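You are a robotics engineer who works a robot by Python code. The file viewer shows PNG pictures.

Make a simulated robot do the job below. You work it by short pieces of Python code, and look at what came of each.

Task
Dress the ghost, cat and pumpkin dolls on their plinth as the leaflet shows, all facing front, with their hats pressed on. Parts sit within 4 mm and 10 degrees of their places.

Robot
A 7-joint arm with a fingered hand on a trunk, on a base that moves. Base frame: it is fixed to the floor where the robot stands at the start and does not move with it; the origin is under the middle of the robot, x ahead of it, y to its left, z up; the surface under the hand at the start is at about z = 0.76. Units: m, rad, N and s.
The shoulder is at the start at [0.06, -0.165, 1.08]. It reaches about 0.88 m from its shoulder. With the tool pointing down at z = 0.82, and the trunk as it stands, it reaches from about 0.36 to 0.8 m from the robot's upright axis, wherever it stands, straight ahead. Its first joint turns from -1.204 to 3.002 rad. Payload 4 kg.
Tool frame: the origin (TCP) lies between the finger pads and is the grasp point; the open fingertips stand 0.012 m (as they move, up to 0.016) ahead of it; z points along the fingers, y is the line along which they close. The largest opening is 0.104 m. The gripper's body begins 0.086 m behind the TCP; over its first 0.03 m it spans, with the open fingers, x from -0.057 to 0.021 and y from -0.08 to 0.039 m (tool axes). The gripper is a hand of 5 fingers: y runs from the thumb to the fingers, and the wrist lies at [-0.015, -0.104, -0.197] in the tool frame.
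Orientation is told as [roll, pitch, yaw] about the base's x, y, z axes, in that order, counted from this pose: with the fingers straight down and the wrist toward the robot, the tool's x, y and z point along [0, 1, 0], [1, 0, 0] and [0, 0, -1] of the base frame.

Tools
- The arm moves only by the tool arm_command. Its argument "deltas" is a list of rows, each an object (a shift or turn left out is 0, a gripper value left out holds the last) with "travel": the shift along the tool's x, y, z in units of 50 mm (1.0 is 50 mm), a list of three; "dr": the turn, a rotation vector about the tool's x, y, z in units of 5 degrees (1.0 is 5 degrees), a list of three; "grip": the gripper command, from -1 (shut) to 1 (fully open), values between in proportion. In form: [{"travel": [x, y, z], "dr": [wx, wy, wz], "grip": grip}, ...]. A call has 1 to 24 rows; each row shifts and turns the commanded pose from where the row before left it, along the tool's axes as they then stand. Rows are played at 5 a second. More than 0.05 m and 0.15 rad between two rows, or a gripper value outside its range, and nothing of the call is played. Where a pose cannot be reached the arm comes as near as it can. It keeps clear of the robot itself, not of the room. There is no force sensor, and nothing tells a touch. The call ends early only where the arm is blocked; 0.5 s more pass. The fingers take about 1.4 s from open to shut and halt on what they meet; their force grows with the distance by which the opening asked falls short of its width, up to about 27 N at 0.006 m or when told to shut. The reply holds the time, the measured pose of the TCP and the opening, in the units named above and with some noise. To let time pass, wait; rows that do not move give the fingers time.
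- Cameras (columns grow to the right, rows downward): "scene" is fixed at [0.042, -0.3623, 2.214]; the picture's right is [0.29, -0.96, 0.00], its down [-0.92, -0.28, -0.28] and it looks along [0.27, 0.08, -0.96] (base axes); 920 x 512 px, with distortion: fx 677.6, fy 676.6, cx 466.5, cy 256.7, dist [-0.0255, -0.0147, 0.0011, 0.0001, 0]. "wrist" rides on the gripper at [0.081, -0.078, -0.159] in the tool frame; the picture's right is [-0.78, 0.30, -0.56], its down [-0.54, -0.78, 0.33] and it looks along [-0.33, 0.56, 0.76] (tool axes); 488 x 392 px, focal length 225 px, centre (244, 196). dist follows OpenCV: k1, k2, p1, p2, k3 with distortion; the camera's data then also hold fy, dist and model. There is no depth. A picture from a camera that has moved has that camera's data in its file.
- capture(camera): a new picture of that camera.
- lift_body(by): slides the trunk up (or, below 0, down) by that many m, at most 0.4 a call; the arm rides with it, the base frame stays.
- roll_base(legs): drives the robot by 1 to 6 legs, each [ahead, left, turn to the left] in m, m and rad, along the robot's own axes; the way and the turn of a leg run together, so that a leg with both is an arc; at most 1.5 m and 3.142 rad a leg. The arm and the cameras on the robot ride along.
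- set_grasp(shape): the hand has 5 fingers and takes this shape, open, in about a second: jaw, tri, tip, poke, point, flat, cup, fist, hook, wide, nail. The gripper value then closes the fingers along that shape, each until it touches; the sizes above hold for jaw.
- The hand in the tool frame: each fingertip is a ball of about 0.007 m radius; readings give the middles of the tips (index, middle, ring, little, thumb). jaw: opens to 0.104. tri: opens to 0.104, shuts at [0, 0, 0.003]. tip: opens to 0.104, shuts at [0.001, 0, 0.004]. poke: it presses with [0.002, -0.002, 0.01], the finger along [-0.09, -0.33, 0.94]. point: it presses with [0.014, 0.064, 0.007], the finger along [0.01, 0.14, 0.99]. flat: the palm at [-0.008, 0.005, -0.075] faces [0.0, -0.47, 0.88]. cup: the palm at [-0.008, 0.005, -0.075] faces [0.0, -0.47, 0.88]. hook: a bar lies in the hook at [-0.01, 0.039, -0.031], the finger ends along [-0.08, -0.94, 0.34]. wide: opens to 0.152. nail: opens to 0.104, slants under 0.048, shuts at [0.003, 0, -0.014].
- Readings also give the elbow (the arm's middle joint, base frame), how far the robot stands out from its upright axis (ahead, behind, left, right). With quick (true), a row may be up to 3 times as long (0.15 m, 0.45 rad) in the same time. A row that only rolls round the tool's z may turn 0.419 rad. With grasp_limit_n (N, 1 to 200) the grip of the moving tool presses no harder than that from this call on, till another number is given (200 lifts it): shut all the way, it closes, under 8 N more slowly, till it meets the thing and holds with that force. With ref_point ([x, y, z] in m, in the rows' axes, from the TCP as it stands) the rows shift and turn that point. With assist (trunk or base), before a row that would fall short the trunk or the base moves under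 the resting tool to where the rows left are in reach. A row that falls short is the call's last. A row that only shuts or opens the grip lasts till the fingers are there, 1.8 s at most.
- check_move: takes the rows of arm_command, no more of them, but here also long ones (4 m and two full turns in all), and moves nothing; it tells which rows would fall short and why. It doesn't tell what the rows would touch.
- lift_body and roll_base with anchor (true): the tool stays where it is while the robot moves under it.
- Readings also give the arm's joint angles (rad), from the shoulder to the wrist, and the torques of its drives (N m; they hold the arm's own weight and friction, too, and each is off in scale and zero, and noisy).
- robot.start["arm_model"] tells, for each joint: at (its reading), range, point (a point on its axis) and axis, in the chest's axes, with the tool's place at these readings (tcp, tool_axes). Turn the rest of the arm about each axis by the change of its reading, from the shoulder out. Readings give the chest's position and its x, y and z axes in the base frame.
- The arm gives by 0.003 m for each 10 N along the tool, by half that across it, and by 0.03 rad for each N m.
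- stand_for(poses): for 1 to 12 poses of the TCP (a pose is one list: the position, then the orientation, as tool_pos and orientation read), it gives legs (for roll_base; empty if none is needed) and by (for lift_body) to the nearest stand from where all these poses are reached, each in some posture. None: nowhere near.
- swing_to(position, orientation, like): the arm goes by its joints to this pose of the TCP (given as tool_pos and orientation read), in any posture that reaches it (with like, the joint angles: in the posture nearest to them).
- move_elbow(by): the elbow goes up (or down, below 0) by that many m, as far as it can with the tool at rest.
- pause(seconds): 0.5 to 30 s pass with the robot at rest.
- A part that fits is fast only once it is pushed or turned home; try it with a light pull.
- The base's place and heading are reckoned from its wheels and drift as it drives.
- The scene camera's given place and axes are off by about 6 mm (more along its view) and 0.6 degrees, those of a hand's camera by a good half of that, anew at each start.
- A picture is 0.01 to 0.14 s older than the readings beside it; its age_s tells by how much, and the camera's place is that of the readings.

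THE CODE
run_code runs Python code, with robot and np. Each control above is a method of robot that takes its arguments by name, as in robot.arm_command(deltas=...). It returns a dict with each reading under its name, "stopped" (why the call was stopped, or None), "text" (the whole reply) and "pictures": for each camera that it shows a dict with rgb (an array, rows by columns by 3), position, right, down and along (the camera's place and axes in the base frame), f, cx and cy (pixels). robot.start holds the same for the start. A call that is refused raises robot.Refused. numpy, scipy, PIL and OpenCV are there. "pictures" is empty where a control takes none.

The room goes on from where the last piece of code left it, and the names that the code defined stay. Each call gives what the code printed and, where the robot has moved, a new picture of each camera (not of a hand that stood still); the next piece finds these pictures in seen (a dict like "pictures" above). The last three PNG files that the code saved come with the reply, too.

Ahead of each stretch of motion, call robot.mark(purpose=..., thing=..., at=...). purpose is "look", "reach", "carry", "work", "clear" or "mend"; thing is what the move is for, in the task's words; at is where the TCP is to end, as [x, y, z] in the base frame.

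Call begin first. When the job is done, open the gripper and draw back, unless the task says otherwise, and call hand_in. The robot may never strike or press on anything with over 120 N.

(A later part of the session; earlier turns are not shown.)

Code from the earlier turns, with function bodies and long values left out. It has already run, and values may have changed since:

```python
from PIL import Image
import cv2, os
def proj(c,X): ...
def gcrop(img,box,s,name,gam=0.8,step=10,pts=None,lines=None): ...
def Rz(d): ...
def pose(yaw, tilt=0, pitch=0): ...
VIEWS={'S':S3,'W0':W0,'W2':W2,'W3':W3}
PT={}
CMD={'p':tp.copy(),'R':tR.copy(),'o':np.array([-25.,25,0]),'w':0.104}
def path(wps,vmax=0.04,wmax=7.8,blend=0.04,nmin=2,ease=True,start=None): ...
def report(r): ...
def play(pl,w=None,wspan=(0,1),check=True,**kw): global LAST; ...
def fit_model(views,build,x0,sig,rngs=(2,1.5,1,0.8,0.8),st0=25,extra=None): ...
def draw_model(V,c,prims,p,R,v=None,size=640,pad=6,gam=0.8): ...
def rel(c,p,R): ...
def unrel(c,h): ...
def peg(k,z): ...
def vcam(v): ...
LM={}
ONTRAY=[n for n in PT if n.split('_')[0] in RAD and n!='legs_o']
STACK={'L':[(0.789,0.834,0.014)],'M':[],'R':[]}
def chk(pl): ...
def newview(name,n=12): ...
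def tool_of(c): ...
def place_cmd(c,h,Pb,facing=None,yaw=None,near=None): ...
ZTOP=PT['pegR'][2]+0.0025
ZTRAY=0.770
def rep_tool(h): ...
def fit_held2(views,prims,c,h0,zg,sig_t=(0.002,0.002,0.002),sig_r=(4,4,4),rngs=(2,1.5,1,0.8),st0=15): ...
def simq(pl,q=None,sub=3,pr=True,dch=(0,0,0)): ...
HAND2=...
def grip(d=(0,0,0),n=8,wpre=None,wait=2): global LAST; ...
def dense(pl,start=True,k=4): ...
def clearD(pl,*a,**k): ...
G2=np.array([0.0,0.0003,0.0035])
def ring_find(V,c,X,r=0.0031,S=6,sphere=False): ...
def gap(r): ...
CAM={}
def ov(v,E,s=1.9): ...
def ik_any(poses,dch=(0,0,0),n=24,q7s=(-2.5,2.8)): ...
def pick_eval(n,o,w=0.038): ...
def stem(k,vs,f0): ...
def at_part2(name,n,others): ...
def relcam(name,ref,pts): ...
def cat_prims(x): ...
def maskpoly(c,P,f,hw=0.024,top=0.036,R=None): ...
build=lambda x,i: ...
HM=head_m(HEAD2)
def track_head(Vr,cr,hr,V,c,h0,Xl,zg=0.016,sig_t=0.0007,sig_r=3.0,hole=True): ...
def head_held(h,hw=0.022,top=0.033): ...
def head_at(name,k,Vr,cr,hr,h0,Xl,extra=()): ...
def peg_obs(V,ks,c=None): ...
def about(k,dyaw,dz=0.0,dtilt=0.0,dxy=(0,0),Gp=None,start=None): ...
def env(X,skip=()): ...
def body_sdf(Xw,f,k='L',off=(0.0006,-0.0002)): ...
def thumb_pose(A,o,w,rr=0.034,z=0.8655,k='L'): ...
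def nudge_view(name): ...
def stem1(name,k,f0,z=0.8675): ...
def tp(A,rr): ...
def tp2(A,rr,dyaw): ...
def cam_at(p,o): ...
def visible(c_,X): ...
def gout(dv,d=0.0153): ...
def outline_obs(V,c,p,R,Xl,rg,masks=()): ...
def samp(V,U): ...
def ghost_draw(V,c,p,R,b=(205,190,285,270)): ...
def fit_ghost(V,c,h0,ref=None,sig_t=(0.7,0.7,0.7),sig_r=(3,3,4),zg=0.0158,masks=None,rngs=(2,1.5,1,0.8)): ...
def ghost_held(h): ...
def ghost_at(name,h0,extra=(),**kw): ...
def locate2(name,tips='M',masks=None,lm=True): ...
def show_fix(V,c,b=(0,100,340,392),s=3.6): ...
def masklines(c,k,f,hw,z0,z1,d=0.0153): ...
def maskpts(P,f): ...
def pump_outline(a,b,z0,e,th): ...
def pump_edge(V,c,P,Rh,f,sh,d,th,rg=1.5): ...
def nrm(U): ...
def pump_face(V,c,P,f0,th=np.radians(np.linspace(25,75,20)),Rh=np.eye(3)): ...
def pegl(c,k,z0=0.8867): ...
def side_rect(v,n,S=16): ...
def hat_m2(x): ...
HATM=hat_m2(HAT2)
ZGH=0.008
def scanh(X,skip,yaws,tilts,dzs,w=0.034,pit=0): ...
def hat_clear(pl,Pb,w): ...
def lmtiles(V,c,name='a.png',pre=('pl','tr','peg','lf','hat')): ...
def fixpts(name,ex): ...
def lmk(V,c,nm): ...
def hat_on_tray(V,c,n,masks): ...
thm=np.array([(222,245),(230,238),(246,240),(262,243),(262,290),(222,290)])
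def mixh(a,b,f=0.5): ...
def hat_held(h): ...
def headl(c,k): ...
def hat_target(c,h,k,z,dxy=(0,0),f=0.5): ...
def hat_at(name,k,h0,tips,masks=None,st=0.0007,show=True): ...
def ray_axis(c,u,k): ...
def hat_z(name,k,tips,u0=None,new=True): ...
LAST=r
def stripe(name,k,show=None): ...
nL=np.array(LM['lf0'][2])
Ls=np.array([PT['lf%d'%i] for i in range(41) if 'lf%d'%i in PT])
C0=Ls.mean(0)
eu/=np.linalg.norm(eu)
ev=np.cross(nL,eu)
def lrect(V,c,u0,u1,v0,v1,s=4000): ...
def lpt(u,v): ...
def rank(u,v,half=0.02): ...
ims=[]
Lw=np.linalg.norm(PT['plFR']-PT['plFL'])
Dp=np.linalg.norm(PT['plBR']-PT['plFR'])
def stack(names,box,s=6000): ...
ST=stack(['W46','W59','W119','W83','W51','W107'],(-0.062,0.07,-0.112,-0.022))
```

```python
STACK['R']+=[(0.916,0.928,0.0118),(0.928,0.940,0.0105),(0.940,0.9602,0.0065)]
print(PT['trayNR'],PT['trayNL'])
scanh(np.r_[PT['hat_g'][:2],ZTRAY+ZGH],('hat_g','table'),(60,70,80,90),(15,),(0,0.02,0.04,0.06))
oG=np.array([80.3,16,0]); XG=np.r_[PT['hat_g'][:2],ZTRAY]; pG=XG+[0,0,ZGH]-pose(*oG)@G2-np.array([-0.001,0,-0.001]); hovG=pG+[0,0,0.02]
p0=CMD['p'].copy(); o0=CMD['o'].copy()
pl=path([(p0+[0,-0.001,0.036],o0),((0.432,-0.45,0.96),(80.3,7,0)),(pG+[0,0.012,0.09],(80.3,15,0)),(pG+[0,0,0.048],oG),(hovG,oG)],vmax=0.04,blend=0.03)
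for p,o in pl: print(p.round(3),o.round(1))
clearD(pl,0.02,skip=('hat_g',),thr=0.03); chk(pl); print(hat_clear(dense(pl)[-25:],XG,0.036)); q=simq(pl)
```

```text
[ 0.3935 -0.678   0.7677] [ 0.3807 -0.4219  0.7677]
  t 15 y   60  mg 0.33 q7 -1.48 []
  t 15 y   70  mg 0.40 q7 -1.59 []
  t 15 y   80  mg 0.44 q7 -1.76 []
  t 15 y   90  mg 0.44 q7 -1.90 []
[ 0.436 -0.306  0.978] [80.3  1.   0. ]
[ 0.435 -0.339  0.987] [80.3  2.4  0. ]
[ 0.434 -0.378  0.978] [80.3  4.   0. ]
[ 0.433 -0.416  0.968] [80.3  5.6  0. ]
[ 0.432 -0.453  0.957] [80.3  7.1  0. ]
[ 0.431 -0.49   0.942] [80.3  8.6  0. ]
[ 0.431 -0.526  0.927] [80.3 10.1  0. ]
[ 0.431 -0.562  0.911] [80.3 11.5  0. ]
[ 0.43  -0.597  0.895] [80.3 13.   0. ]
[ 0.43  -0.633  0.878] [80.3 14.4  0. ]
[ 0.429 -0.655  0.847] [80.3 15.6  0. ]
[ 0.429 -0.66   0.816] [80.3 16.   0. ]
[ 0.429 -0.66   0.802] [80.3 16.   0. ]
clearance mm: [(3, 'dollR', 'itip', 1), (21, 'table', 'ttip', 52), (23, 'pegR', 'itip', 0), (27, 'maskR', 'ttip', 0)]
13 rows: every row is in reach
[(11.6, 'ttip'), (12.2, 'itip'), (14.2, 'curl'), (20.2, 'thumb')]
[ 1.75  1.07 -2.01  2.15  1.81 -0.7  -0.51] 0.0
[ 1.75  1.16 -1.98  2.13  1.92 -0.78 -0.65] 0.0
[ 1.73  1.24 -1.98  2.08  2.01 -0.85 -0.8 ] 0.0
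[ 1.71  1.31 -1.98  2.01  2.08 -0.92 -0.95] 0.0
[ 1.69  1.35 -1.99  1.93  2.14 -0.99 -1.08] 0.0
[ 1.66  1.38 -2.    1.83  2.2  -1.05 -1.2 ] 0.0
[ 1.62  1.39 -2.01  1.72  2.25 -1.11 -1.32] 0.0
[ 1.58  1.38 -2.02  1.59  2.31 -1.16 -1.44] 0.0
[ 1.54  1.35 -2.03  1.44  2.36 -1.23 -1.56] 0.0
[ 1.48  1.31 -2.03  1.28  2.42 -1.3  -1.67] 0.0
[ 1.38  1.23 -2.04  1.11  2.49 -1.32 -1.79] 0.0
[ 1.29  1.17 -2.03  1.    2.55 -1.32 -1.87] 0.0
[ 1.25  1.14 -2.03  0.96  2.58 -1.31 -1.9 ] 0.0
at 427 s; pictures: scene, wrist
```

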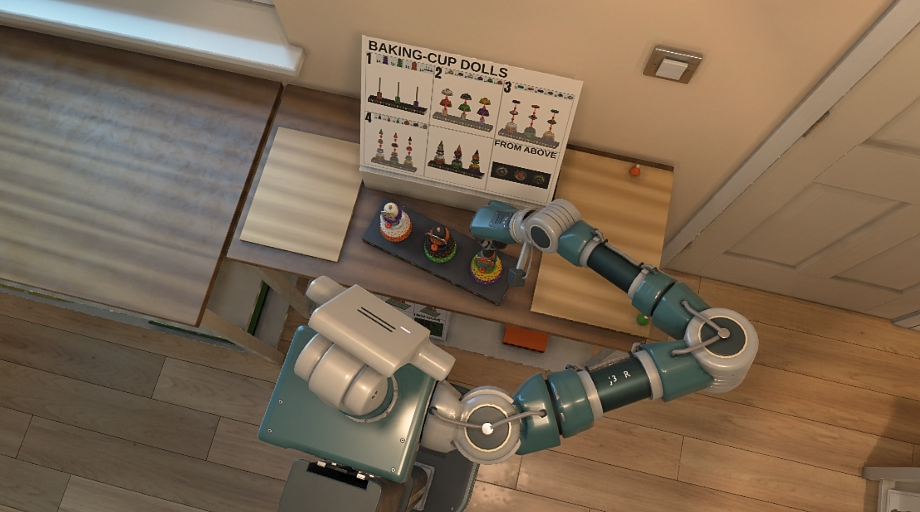

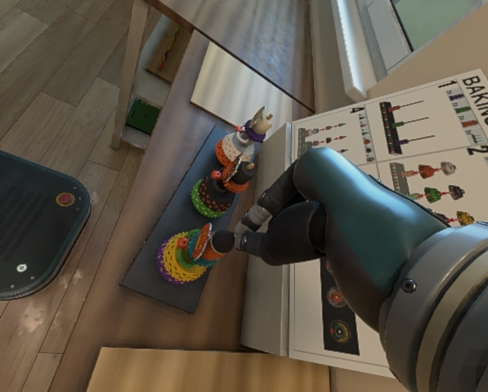

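```python
pl=[(p0+[0,0,0.009],o0)]+path([(p0+[0,-0.001,0.045],o0),((0.432,-0.45,0.965),(80.3,7,0)),(pG+[0,0.012,0.09],(80.3,15,0)),(pG+[0,0,0.048],oG),(hovG,oG)],vmax=0.04,blend=0.025,start=(p0+[0,0,0.009],o0))
clearD(pl,0.004,skip=('hat_g',),thr=0.03); print([p.round(3) for p,o in pl[:4]])
robot.mark(purpose='reach',thing='green hat',at=[float(x) for x in pG])
r=play(pl,w=0.034,wspan=(0.2,0.7),grasp_limit_n=6)
```

```text
clearance mm: [(-5, 'dollR', 'itip', 0), (20, 'pegR', 'ttip', 0), (21, 'table', 'ttip', 56), (27, 'maskR', 'ttip', 0)]
[array([ 0.436, -0.306,  0.968]), array([ 0.436, -0.306,  0.987]), array([ 0.435, -0.339,  0.995]), array([ 0.434, -0.377,  0.985])]
t 429.9 stopped None pos [ 0.4264 -0.6587  0.8023] err mm [-3.   1.4 -0.1] rot err mrad [-4.  1. -7.] w 0.0348 
  q [1.21, 1.178, -1.939, 1.023, 2.503, -1.288, -1.841] elbow [0.2305, -0.6935, 1.1824] tq [14.6, 3.73, 5.0, -1.05, 0.68, -0.56, 0.08] tips [0.0003, 0.0236, 0.0041] [0.0001, -0.0262, 0.0036] trunk [-0.737, 0.173]
at 430 s; pictures: scene, wrist
```

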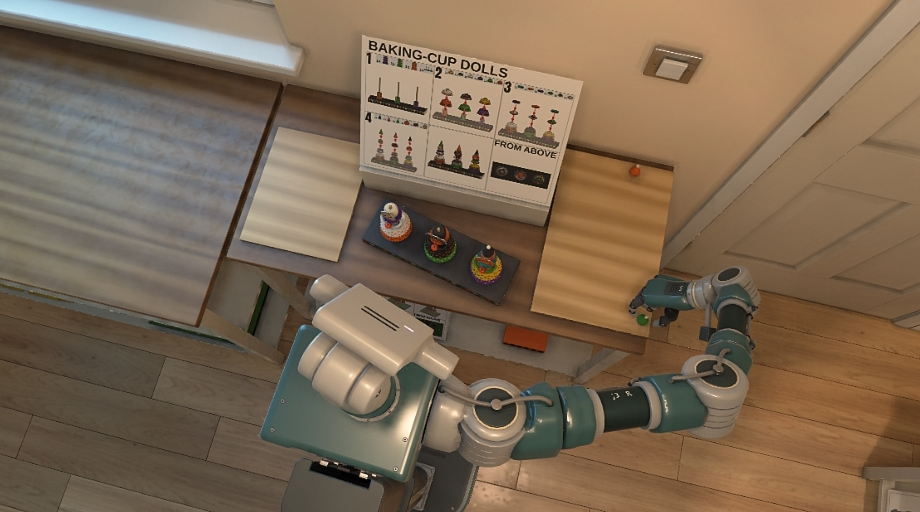

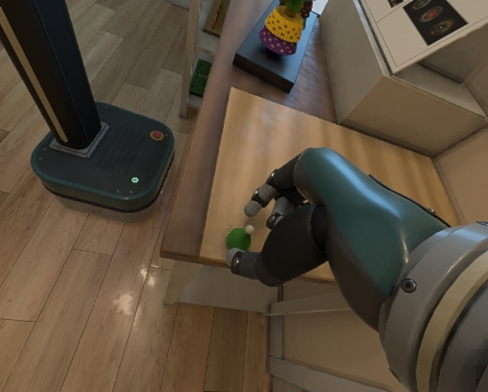

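```python
V=newview('W166'); Image.fromarray(cv2.resize(V['rgb'],None,fx=2,fy=2,interpolation=cv2.INTER_CUBIC)).save('a.png')
c0=vcam('W166'); print('vcam tool-cmd',(tool_of(c0)[0]-CMD['p'])*1e3)
thm0=np.array([(222,250),(232,245),(246,248),(262,249),(262,290),(222,290)])
P,d,im=hat_on_tray(V,c0,'hat_g',[thm0]); Image.fromarray(im).save('b.png'); lmtiles(V,c0,'c.png',pre=('pl','tr','hat'))
```

```text
vcam tool-cmd [-2.761   0.8661 -0.407 ]
shift [1.37 0.17 0.17] sd [0.28 0.47 1.01] along/across/z [ -0.15  -3.21 -20.42]
{'hat_g': [247.4, 228.9], 'hat_k': [351.6, 113.8], 'plBL': [316.5, 14.4], 'plBR': [293.3, 82.8], 'plFR': [234.6, 51.5], 'trayNL': [229.8, 86.6], 'trayNR': [196.6, 252.8]}
at 430 s; pictures: a.png, b.png, c.png
```

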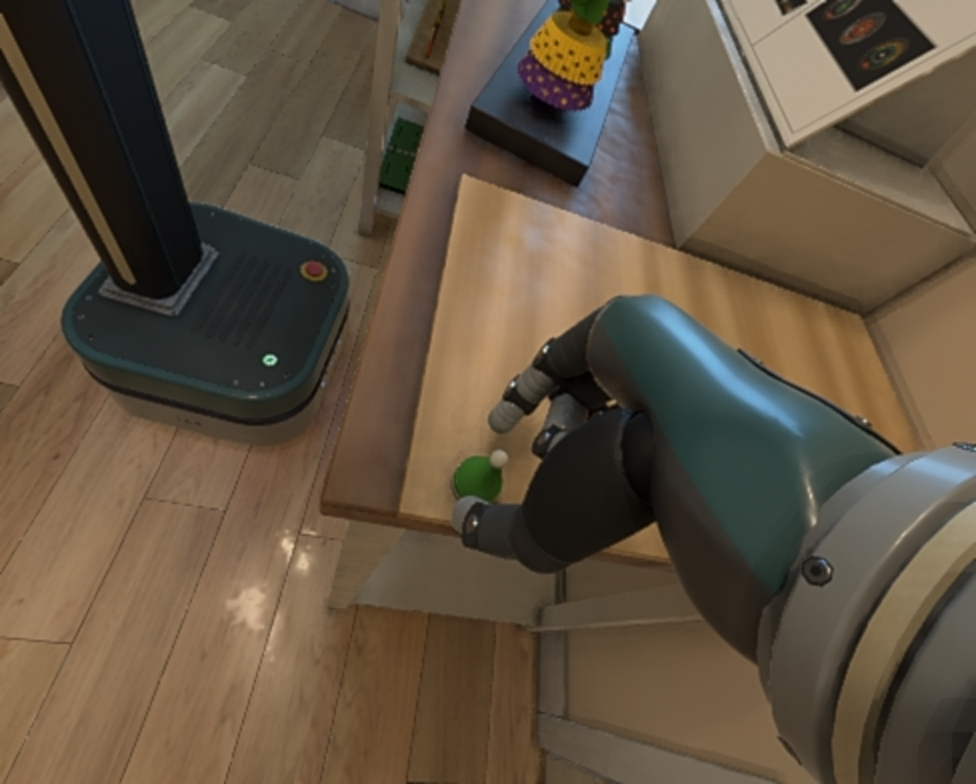

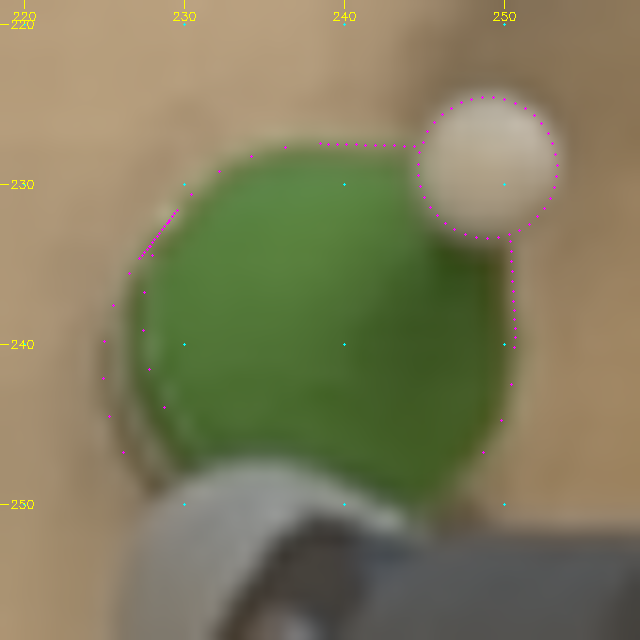

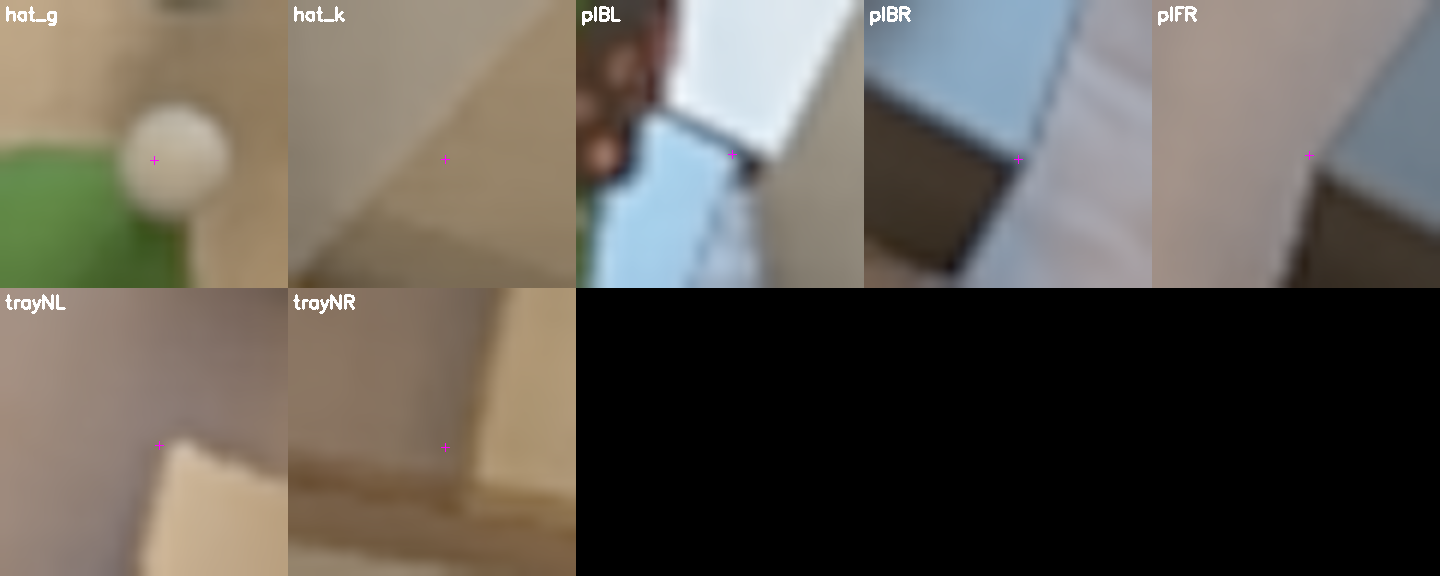

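```python
CAM['W166']=c0; PT['hat_g']=P+[0,0,0.0378]
p0=CMD['p'].copy(); dd=np.array([0.0029,-0.0006,-0.0192])
r=play([(p0+dd*[g,g,f],CMD['o'].copy()) for f,g in ((0.35,0.8),(0.72,1),(0.93,1),(1.0,1))])
```

```text
t 431.7 stopped None pos [ 0.4294 -0.661   0.7857] err mm [-2.9 -0.3  2.5] rot err mrad [-5.  6. -8.] w 0.0348 
  q [1.152, 1.127, -1.922, 0.939, 2.532, -1.295, -1.885] elbow [0.2394, -0.6854, 1.1697] tq [15.03, 4.39, 4.68, -1.35, 0.69, -0.83, 0.06] tips [0.0003, 0.0236, 0.0041] [0.0001, -0.0262, 0.0036] trunk [-0.737, 0.173]
at 432 s; pictures: scene, wrist
```

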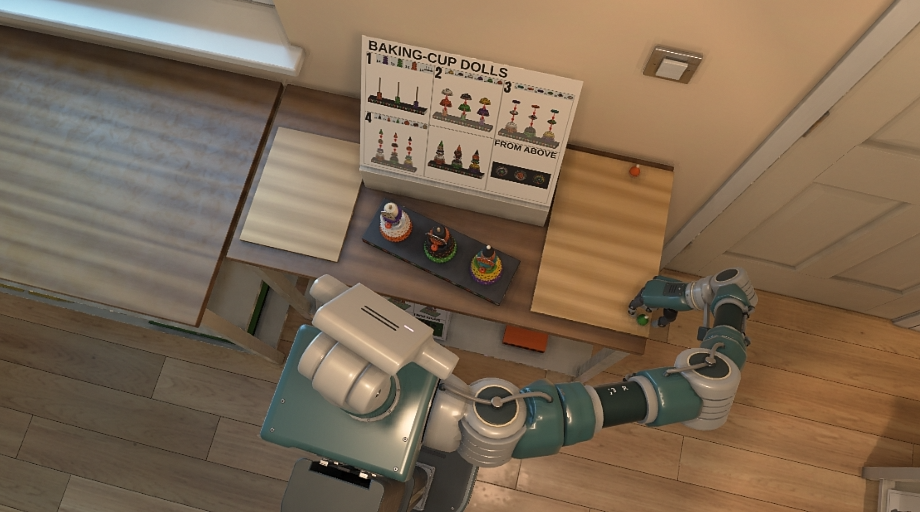

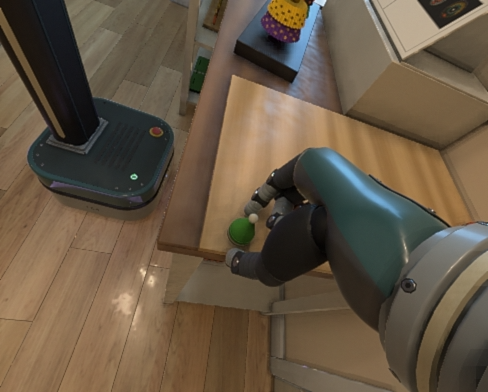

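```python
V=newview('W167')
c=relcam('W167','W166',[((231,88),0.770),((200.5,256),0.770),((161,250),0.765),((293.5,83),0.784),((235,52),0.784),((339,122),0.770),((431,158),0.770),((390,76),0.85)]); print('tool-cmd',(tool_of(c)[0]-CMD['p'])*1e3)
P,d,im=hat_on_tray(V,c,'hat_g',[np.array([(222,249),(232,244),(246,247),(262,248),(262,290),(222,290)])])
Image.fromarray(np.hstack([im,gcrop(V['rgbf'],(210,195,290,275),8,None,gam=0.6)])).save('a.png')
```

```text
relcam 8 [ 1.   0.5  0.1 -1.1  0.4 -0.8] 1.38
tool-cmd [-2.3033 -0.4468  0.7997]
shift [-0.09 -0.37  0.96] sd [0.18 0.31 0.62] along/across/z [ 0.8   0.44 -1.64]
at 432 s; pictures: a.png
```

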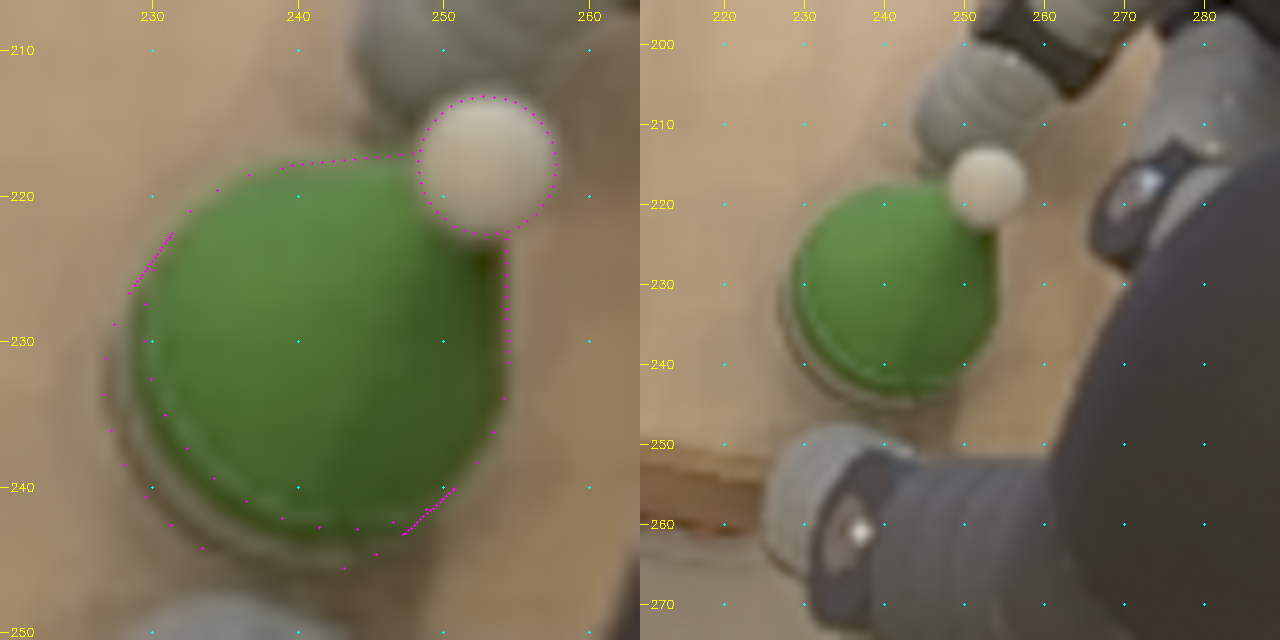

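```python
r=grip((-0.0002,0.0006,-0.0016),4)
```

```text
t 433.5 stopped None pos [ 0.4296 -0.6613  0.7829] err mm [-2.5 -1.2  1.3] rot err mrad [-1.  4. -8.] w 0.0176 
  q [1.147, 1.124, -1.92, 0.935, 2.534, -1.292, -1.888] elbow [0.2422, -0.6847, 1.1681] tq [14.56, 4.24, 4.49, -1.76, 0.76, -0.65, 0.0] tips [0.0003, 0.0176, 0.0035] [0.0005, -0.0183, 0.0028] trunk [-0.737, 0.173]
at 434 s; pictures: scene, wrist
```

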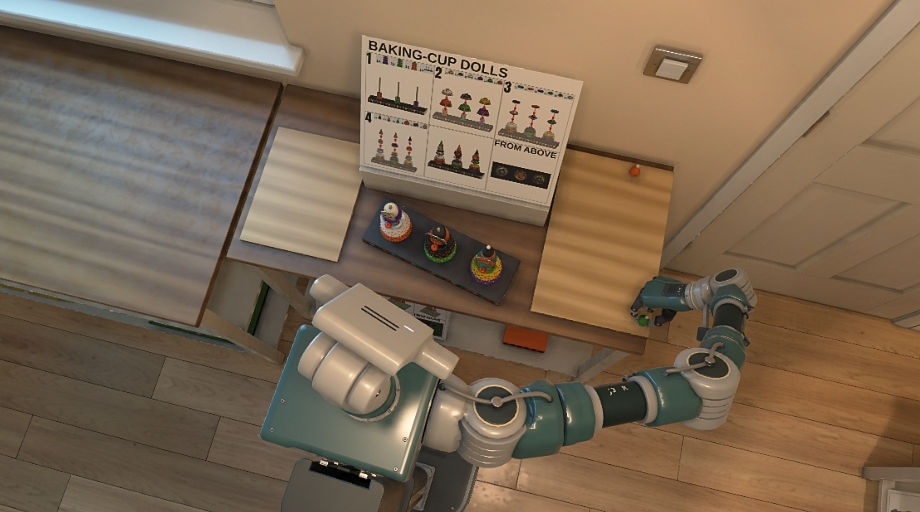

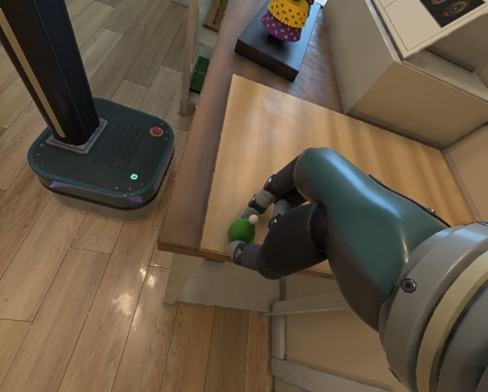

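```python
V=newview('W168')
c=relcam('W168','W167',[((233,75),0.770),((199,249),0.770),((159,243),0.765),((294,71),0.784),((236.5,41),0.784),((343,114),0.770),((440,149),0.770),((394,57),0.85)]); print('tool-cmd',(tool_of(c)[0]-CMD['p'])*1e3)
P,d,im=hat_on_tray(V,c,'hat_g',[thm])
Image.fromarray(np.hstack([im,gcrop(V['rgbf'],(210,195,290,275),8,None,gam=0.6)])).save('a.png'); print(LAST['fingertips'],gap(LAST))
```

```text
relcam 8 [ 1.2 -0.7 -0.4 -0.9  0.2  1.7] 0.45
tool-cmd [-2.4839 -0.5883  0.8581]
shift [-0.49 -1.1  -0.07] sd [0.24 0.44 0.83] along/across/z [-0.38  0.26 -1.13]
[[0.0003, 0.0176, 0.0035], [-0.008, -0.0031, -0.0529], [-0.0251, -0.0073, -0.0609], [-0.0363, -0.0083, -0.0664], [0.0005, -0.0183, 0.0028]] 0.0219
at 434 s; pictures: a.png
```

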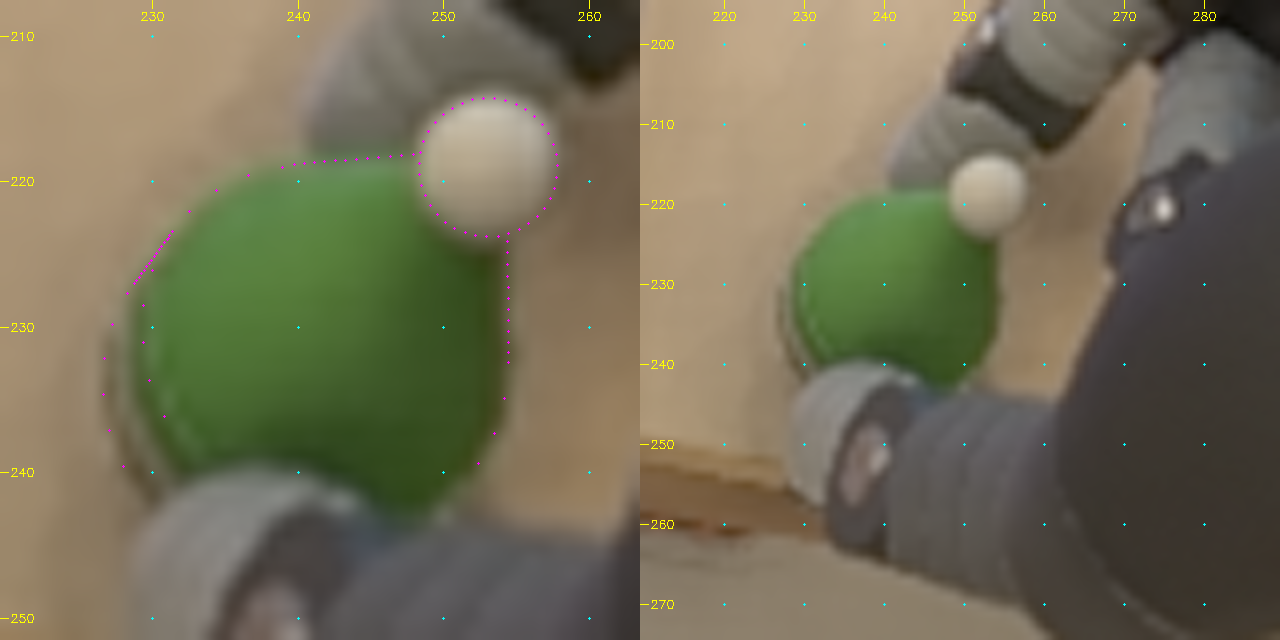

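```python
hG=rel(c,P,np.eye(3)); VrG,crG=V,c
pL,oL=place_cmd(c,hG,peg('L',ZTOP+0.010),yaw=80.3); print(pL,oL)
robot.mark(purpose='carry',thing='green hat',at=[float(x) for x in pL-[0,0,0.018]])
p0=CMD['p'].copy()
r=play([(p0+np.array(d_),CMD['o'].copy()) for d_ in ((0,0,0.004),(0,0.002,0.012),(0,0.010,0.025),(0,0.022,0.036))])
```

```text
[ 0.4738 -0.0884  0.9491] [80.3    16.2235  0.3841]
t 434.7 stopped None pos [ 0.4282 -0.6378  0.8193] err mm [-3.9  0.3  1.7] rot err mrad [-7.  4. -7.] w 0.0181 
  q [1.241, 1.22, -1.906, 1.148, 2.442, -1.257, -1.744] elbow [0.2206, -0.6972, 1.1953] tq [14.4, 3.64, 5.86, -0.41, 0.87, -0.74, 0.08] tips [-0.0007, 0.0165, 0.0036] [0.0005, -0.0183, 0.0028] trunk [-0.737, 0.173]
at 435 s; pictures: scene, wrist
```

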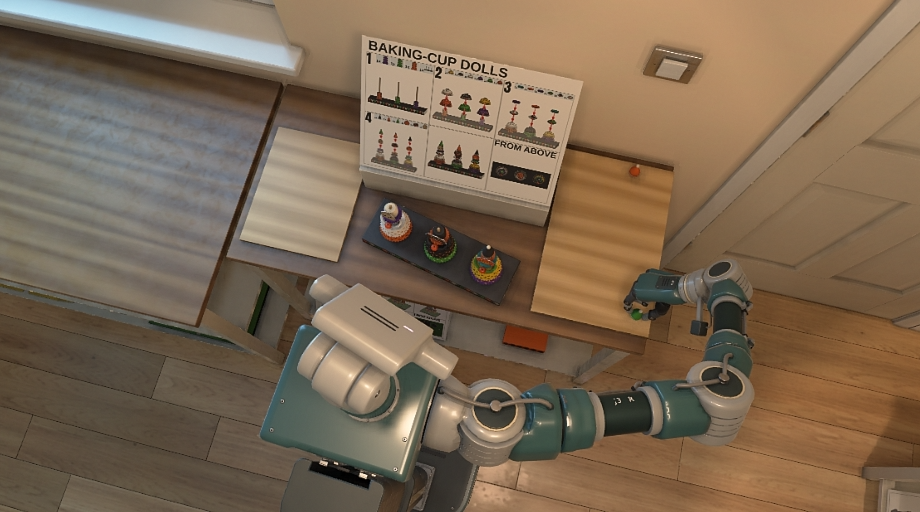

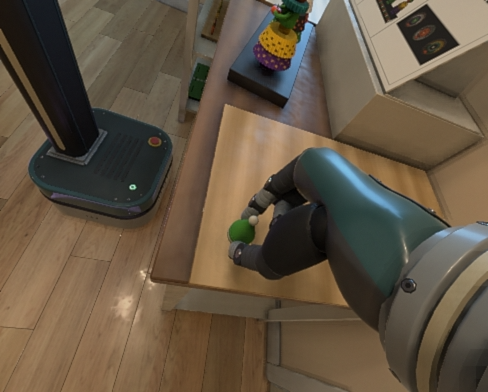

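```python
V=newview('W169'); c=vcam('W169')
h1,im=fit_held2([(V,c,[thm])],HATM,c,hG,0.008,sig_t=(0.0006,0.0006,0.0006),sig_r=(4,4,0.01))
rep_tool(hG); rep_tool(h1); print(LAST['fingertips'],gap(LAST))
Image.fromarray(np.hstack([im,gcrop(V['rgbf'],(210,195,290,275),8,None,gam=0.6)])).save('a.png')
hG1=mixh(hG,h1,0.5); ONTRAY.remove('hat_g')
pL,oL=place_cmd(c,hG1,peg('L',ZTOP+0.011),yaw=80.3); pL=pL+[0.0,-0.0003,0.0015]; print(pL,oL)
plc=path([((0.432,-0.48,0.955),(80.3,16,0)),((0.445,-0.31,0.998),(80.3,16,0)),((0.462,-0.17,0.985),(80.3,16,0)),(pL+[-0.001,-0.004,0.016],oL),(pL,oL)],vmax=0.04,blend=0.04)
for p,o in plc: print(p.round(3),o.round(1))
clearD(plc,0.02,held=hat_held(hG1),thr=0.03); chk(plc+[(pL-[0,0,0.03],oL)]); q=simq(plc,pr=False); print(q.min(0).round(2),q.max(0).round(2))
```

```text
held shift mm [ 0.18 -0.23  0.07] rot deg [ 1.25  0.23 -0.  ] sd [0.16 0.31 0.51] [0.42 0.28 0.01] res 0.2
  axis [ 0.005  -0.0195  0.9998] facing -0.0 bottom [ 0.4249 -0.6389  0.8066]
axis point nearest the pinch [ 0.2 -0.4  0.1] at height 9.1 axis in tool [ 0.2794 -0.0064 -0.9602] side axis in tool [0.1699 0.9845 0.0428]
axis point nearest the pinch [ 0.  -0.6  0. ] at height 9.0 axis in tool [ 0.2718 -0.0272 -0.962 ] side axis in tool [0.1759 0.9842 0.0219]
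[[-0.0007, 0.0165, 0.0036], [-0.0079, -0.0033, -0.0556], [-0.0249, -0.0045, -0.0618], [-0.036, -0.0071, -0.0683], [0.0005, -0.0183, 0.0028]] 0.0208
[ 0.4737 -0.0885  0.9515] [80.3    15.9977  1.0019]
[ 0.432 -0.623  0.831] [80.3 16.   0. ]
[ 0.432 -0.593  0.856] [80.3 16.   0. ]
[ 0.432 -0.564  0.882] [80.3 16.   0. ]
[ 0.432 -0.534  0.908] [80.3 16.   0. ]
[ 0.432 -0.504  0.934] [80.3 16.   0. ]
[ 0.433 -0.47   0.955] [80.3 16.   0. ]
[ 0.436 -0.433  0.967] [80.3 16.   0. ]
[ 0.439 -0.395  0.977] [80.3 16.   0. ]
[ 0.441 -0.356  0.986] [80.3 16.   0. ]
[ 0.445 -0.318  0.994] [80.3 16.   0. ]
[ 0.449 -0.279  0.995] [80.3 16.   0. ]
[ 0.454 -0.24   0.991] [80.3 16.   0. ]
[ 0.458 -0.2    0.988] [80.3 16.   0. ]
[ 0.463 -0.162  0.982] [80.3 16.   0.2]
[ 0.468 -0.123  0.974] [80.3 16.   0.6]
[ 0.473 -0.094  0.964] [80.3 16.   1. ]
[ 0.474 -0.089  0.952] [80.3 16.   1. ]
clearance mm: [(11, 'pegL', 'held', 68), (12, 'maskL', 'held', 68), (21, 'dollR', 'held', 40), (23, 'dollL', 'held', 68)]
18 rows: every row is in reach
[ 1.27  0.36 -1.9   1.19  1.99 -1.26 -1.71] [ 1.62  1.33 -1.82  1.95  2.43 -0.7  -0.27]
at 435 s; pictures: scene, wrist, a.png
```

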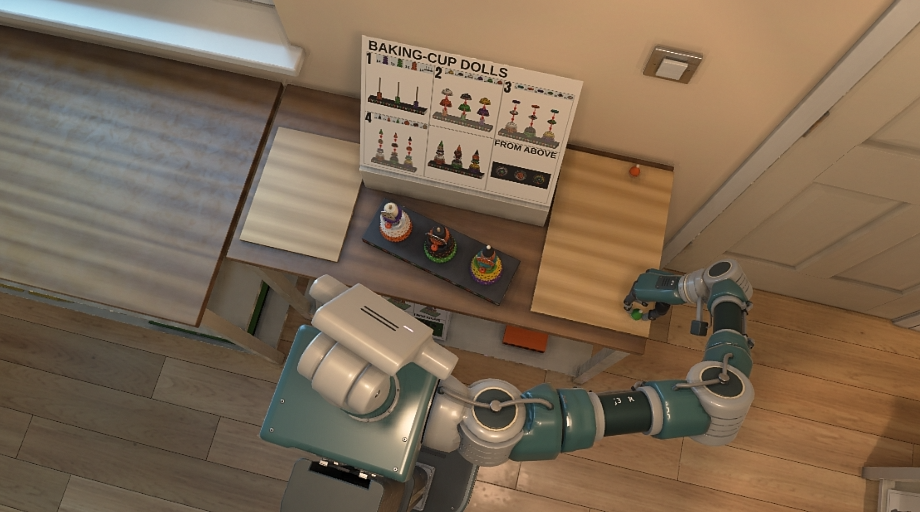

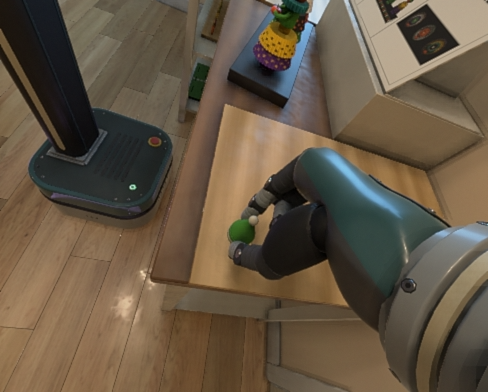

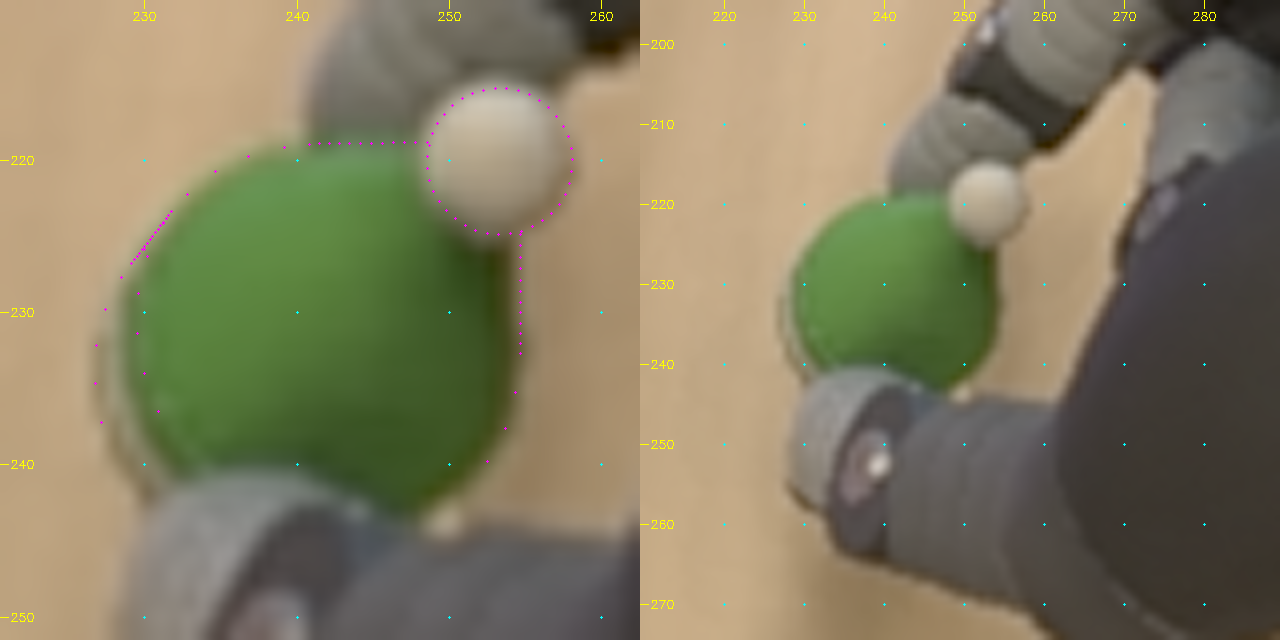

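```python
u0=ring_find(V,c,unrel(c,h1)[0]+unrel(c,h1)[1][:,2]*0.0378,0.0039,2,True)
r=robot.pause(seconds=1.0); LAST=r; report(r)
V2=newview('W170'); u1=ring_find(V2,c,unrel(c,h1)[0]+unrel(c,h1)[1][:,2]*0.0378,0.0039,2,True); print(u0,u1)
Image.fromarray(np.hstack([gcrop(v['rgbf'],(220,200,275,265),10,None,gam=0.6) for v in (VIEWS['W168'],V,V2)])).save('a.png')
```

```text
t 435.7 stopped None pos [ 0.4282 -0.6378  0.8193] err mm [-3.9  0.3  1.7] rot err mrad [-2.  4. -8.] w 0.0191 
  q [1.239, 1.22, -1.906, 1.148, 2.443, -1.258, -1.745] elbow [0.2206, -0.6972, 1.1953] tq [13.64, 3.18, 5.41, -0.77, 0.85, -0.6, 0.01] tips [-0.0007, 0.0165, 0.0036] [0.0009, -0.0181, 0.0031] trunk [-0.737, 0.173]
[253.1812 220.0112] [253.1812 219.1112]
at 436 s; pictures: scene, wrist, a.png
```

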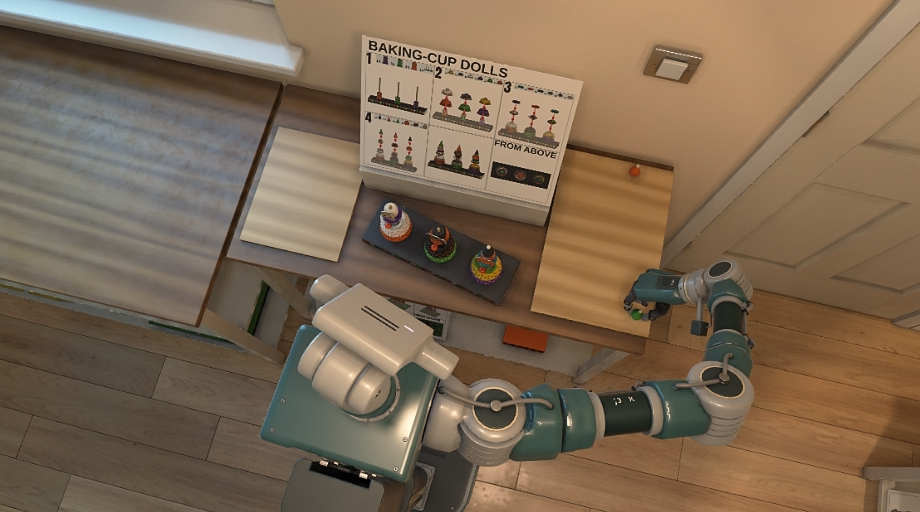

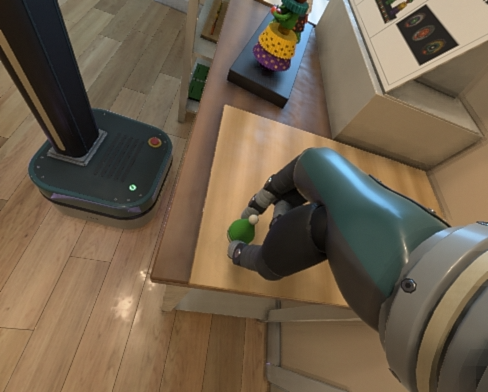

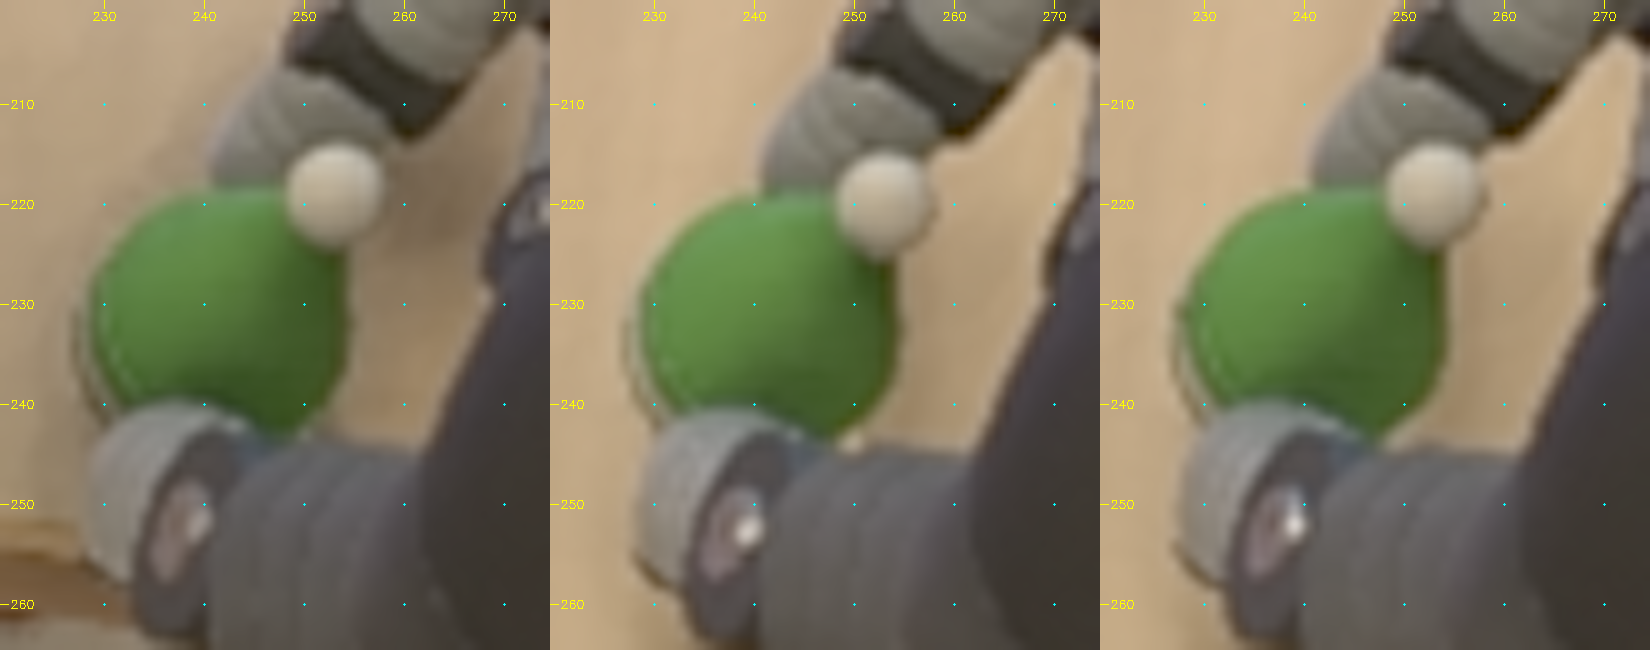

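```python
pL,oL=place_cmd(c,hG,peg('L',ZTOP+0.011),yaw=80.3); pL=pL+[0.0005,-0.0003,0.0015]
plc=path([((0.432,-0.48,0.955),(80.3,16,0)),((0.447,-0.31,1.0),(80.3,16,0)),((0.464,-0.17,0.985),(80.3,16,0)),(pL+[0.0,-0.004,0.016],oL),(pL,oL)],vmax=0.038,blend=0.04)
clearD(plc,0.02,held=hat_held(hG),thr=0.03)
r=play(plc)
```

```text
clearance mm: [(11, 'pegL', 'held', 72), (12, 'maskL', 'held', 72), (22, 'dollR', 'held', 42), (23, 'dollL', 'held', 72)]
t 439.9 stopped None pos [ 0.4769 -0.0867  0.9496] err mm [ 2.6  2.  -2. ] rot err mrad [ -1.   4. -10.] w 0.0178 
  q [1.555, 0.36, -1.868, 1.649, 1.995, -0.689, -0.279] elbow [0.4212, -0.4898, 1.2317] tq [21.43, -0.56, 7.9, 0.33, 0.38, 1.03, 0.0] tips [0.0014, 0.0148, 0.0039] [-0.0001, -0.0181, 0.0033] trunk [-0.737, 0.173]
at 440 s; pictures: scene, wrist
```

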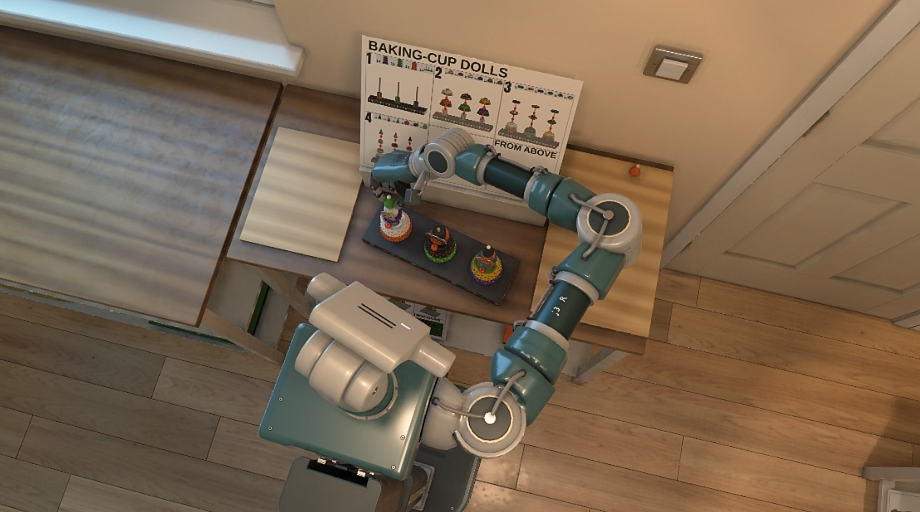

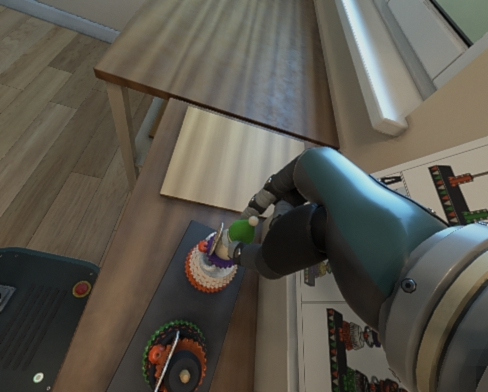

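```python
V=newview('W171'); Image.fromarray(cv2.resize(V['rgb'],None,fx=2,fy=2,interpolation=cv2.INTER_CUBIC)).save('a.png')
c=locate3('W171',tips='M')
h2,im=fit_held2([(V,c,[thm])],HATM,c,hG,0.0085,sig_t=(0.0005,0.0005,0.0005),sig_r=(4,4,0.01)); rep_tool(h2)
p_,R_=unrel(c,h2); print('entry minus peg top',((p_-peg('L',ZTOP))*1e3).round(2))
Image.fromarray(np.hstack([im,gcrop(V['rgbf'],(195,200,275,280),8,None,gam=0.6,lines=headl(c,'L'),step=0)])).save('b.png')
```

```text
edge pts 55 pts 3 [[-0.2, 1.2], [-0.1, -0.3], [0.0, 0.0]] corr [-0.4 -2.6 -1.6  1.7 -2.4  0.8] tool-cmd [ 1.1 -0.8 -3.5]
held shift mm [-0.02 -0.81  0.02] rot deg [ 0.86  0.33 -0.  ] sd [0.14 0.27 0.46] [0.34 0.26 0.01] res 0.19
  axis [ 0.0087 -0.016   0.9998] facing 0.1 bottom [ 0.4741 -0.09    0.9356]
axis point nearest the pinch [ 0.1 -1.2  0.1] at height 9.1 axis in tool [ 0.2714 -0.0202 -0.9623] side axis in tool [0.1741 0.9843 0.0284]
entry minus peg top [ 1.5  -1.76  8.99]
at 440 s; pictures: a.png, b.png
```

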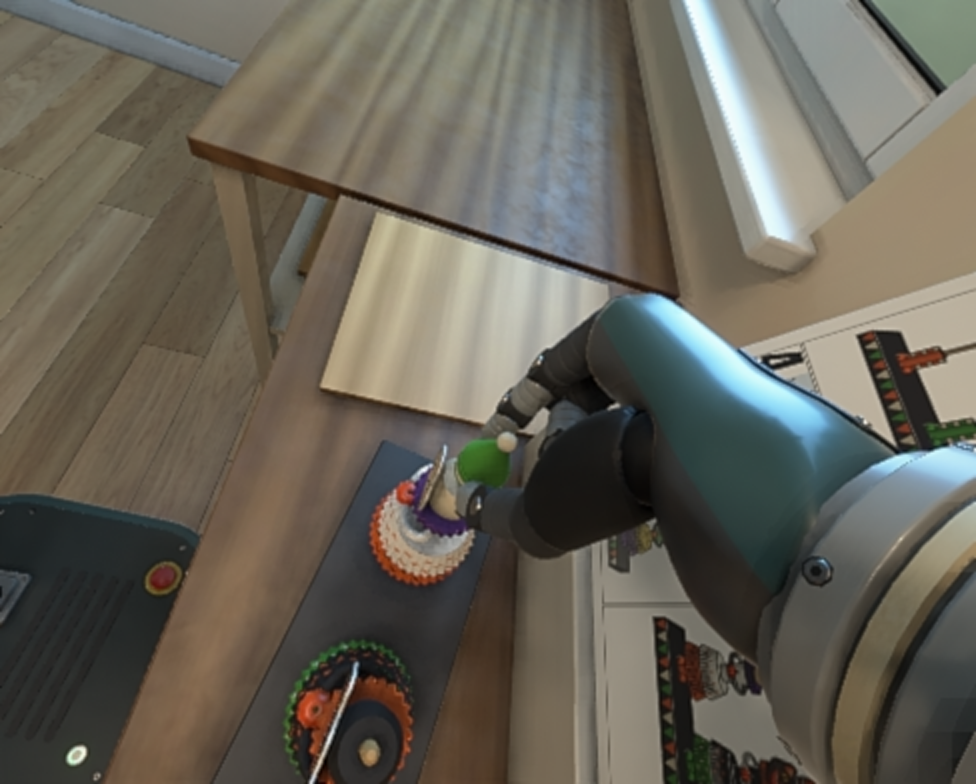

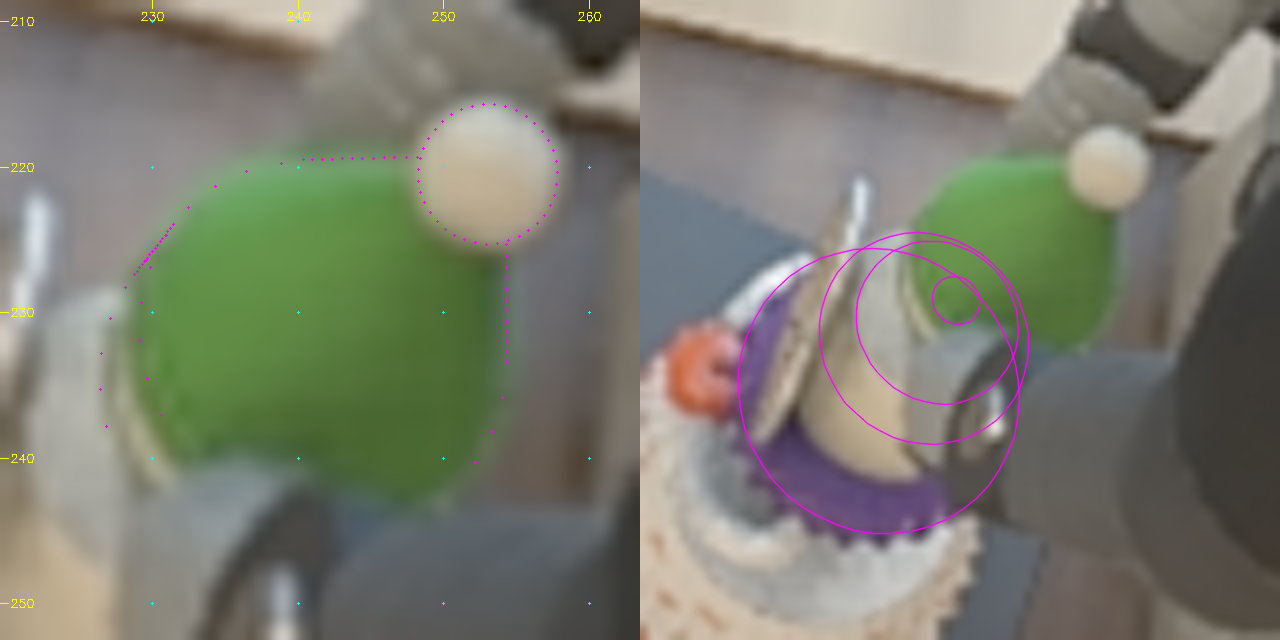

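```python
hatm=np.array([(226,226),(232,216),(262,210),(262,262),(232,256),(227,250)]); gmask=np.array([(226,218),(222,232),(214,250),(206,256),(204,240),(218,216)])
def head_fit(V,c,k,masks):
    P0=peg(k,0.8867)
    x,sd,D,rm=fit_model([(V,c,masks)],lambda x,i:(HM[:3],P0+np.r_[x,0],np.eye(3)),np.zeros(2),[0.0015,0.0015],rngs=(1.5,1,0.8),st0=15)
    print('head offset',(x*1e3).round(2),(sd*1e3).round(2)); return x,draw_model(V,c,HM[:3],P0+np.r_[x,0],np.eye(3),v=D[0][3],gam=0.65)
x,im=head_fit(V,c,'L',[hatm,gmask]); Image.fromarray(im).save('a.png')
Image.fromarray(show_fix(V,c,b=(100,190,300,392),s=5)).save('b.png'); lmtiles(V,c,'c.png',pre=('pl','peg','lf'))
```

```text
head offset [-0.09  0.04] [0.18 0.17]
{'pegL': [234.0, 237.0], 'pegL0': [208.2, 267.0], 'pegM': [183.9, 375.9], 'pegM0': [173.6, 353.4], 'plBL': [251.7, 245.1], 'plFL': [191.3, 219.0], 'lf1': [381.9, 183.7], 'lf4': [330.0, 311.2], 'lf7': [473.9, 209.4], 'lf8': [365.6, 234.6], 'lf9': [408.3, 229.8], 'lf10': [372.9, 341.3], 'lf14': [343.3, 265.0], 'lf15': [458.2, 174.7], 'lf18': [424.3, 270.4], 'lf22': [339.4, 214.1], 'lf23': [311.8, 282.3], 'lf24': [484.0, 314.5], 'lf25': [304.8, 211.4], 'lf27': [315.2, 233.7]}
at 440 s; pictures: a.png, b.png, c.png
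```

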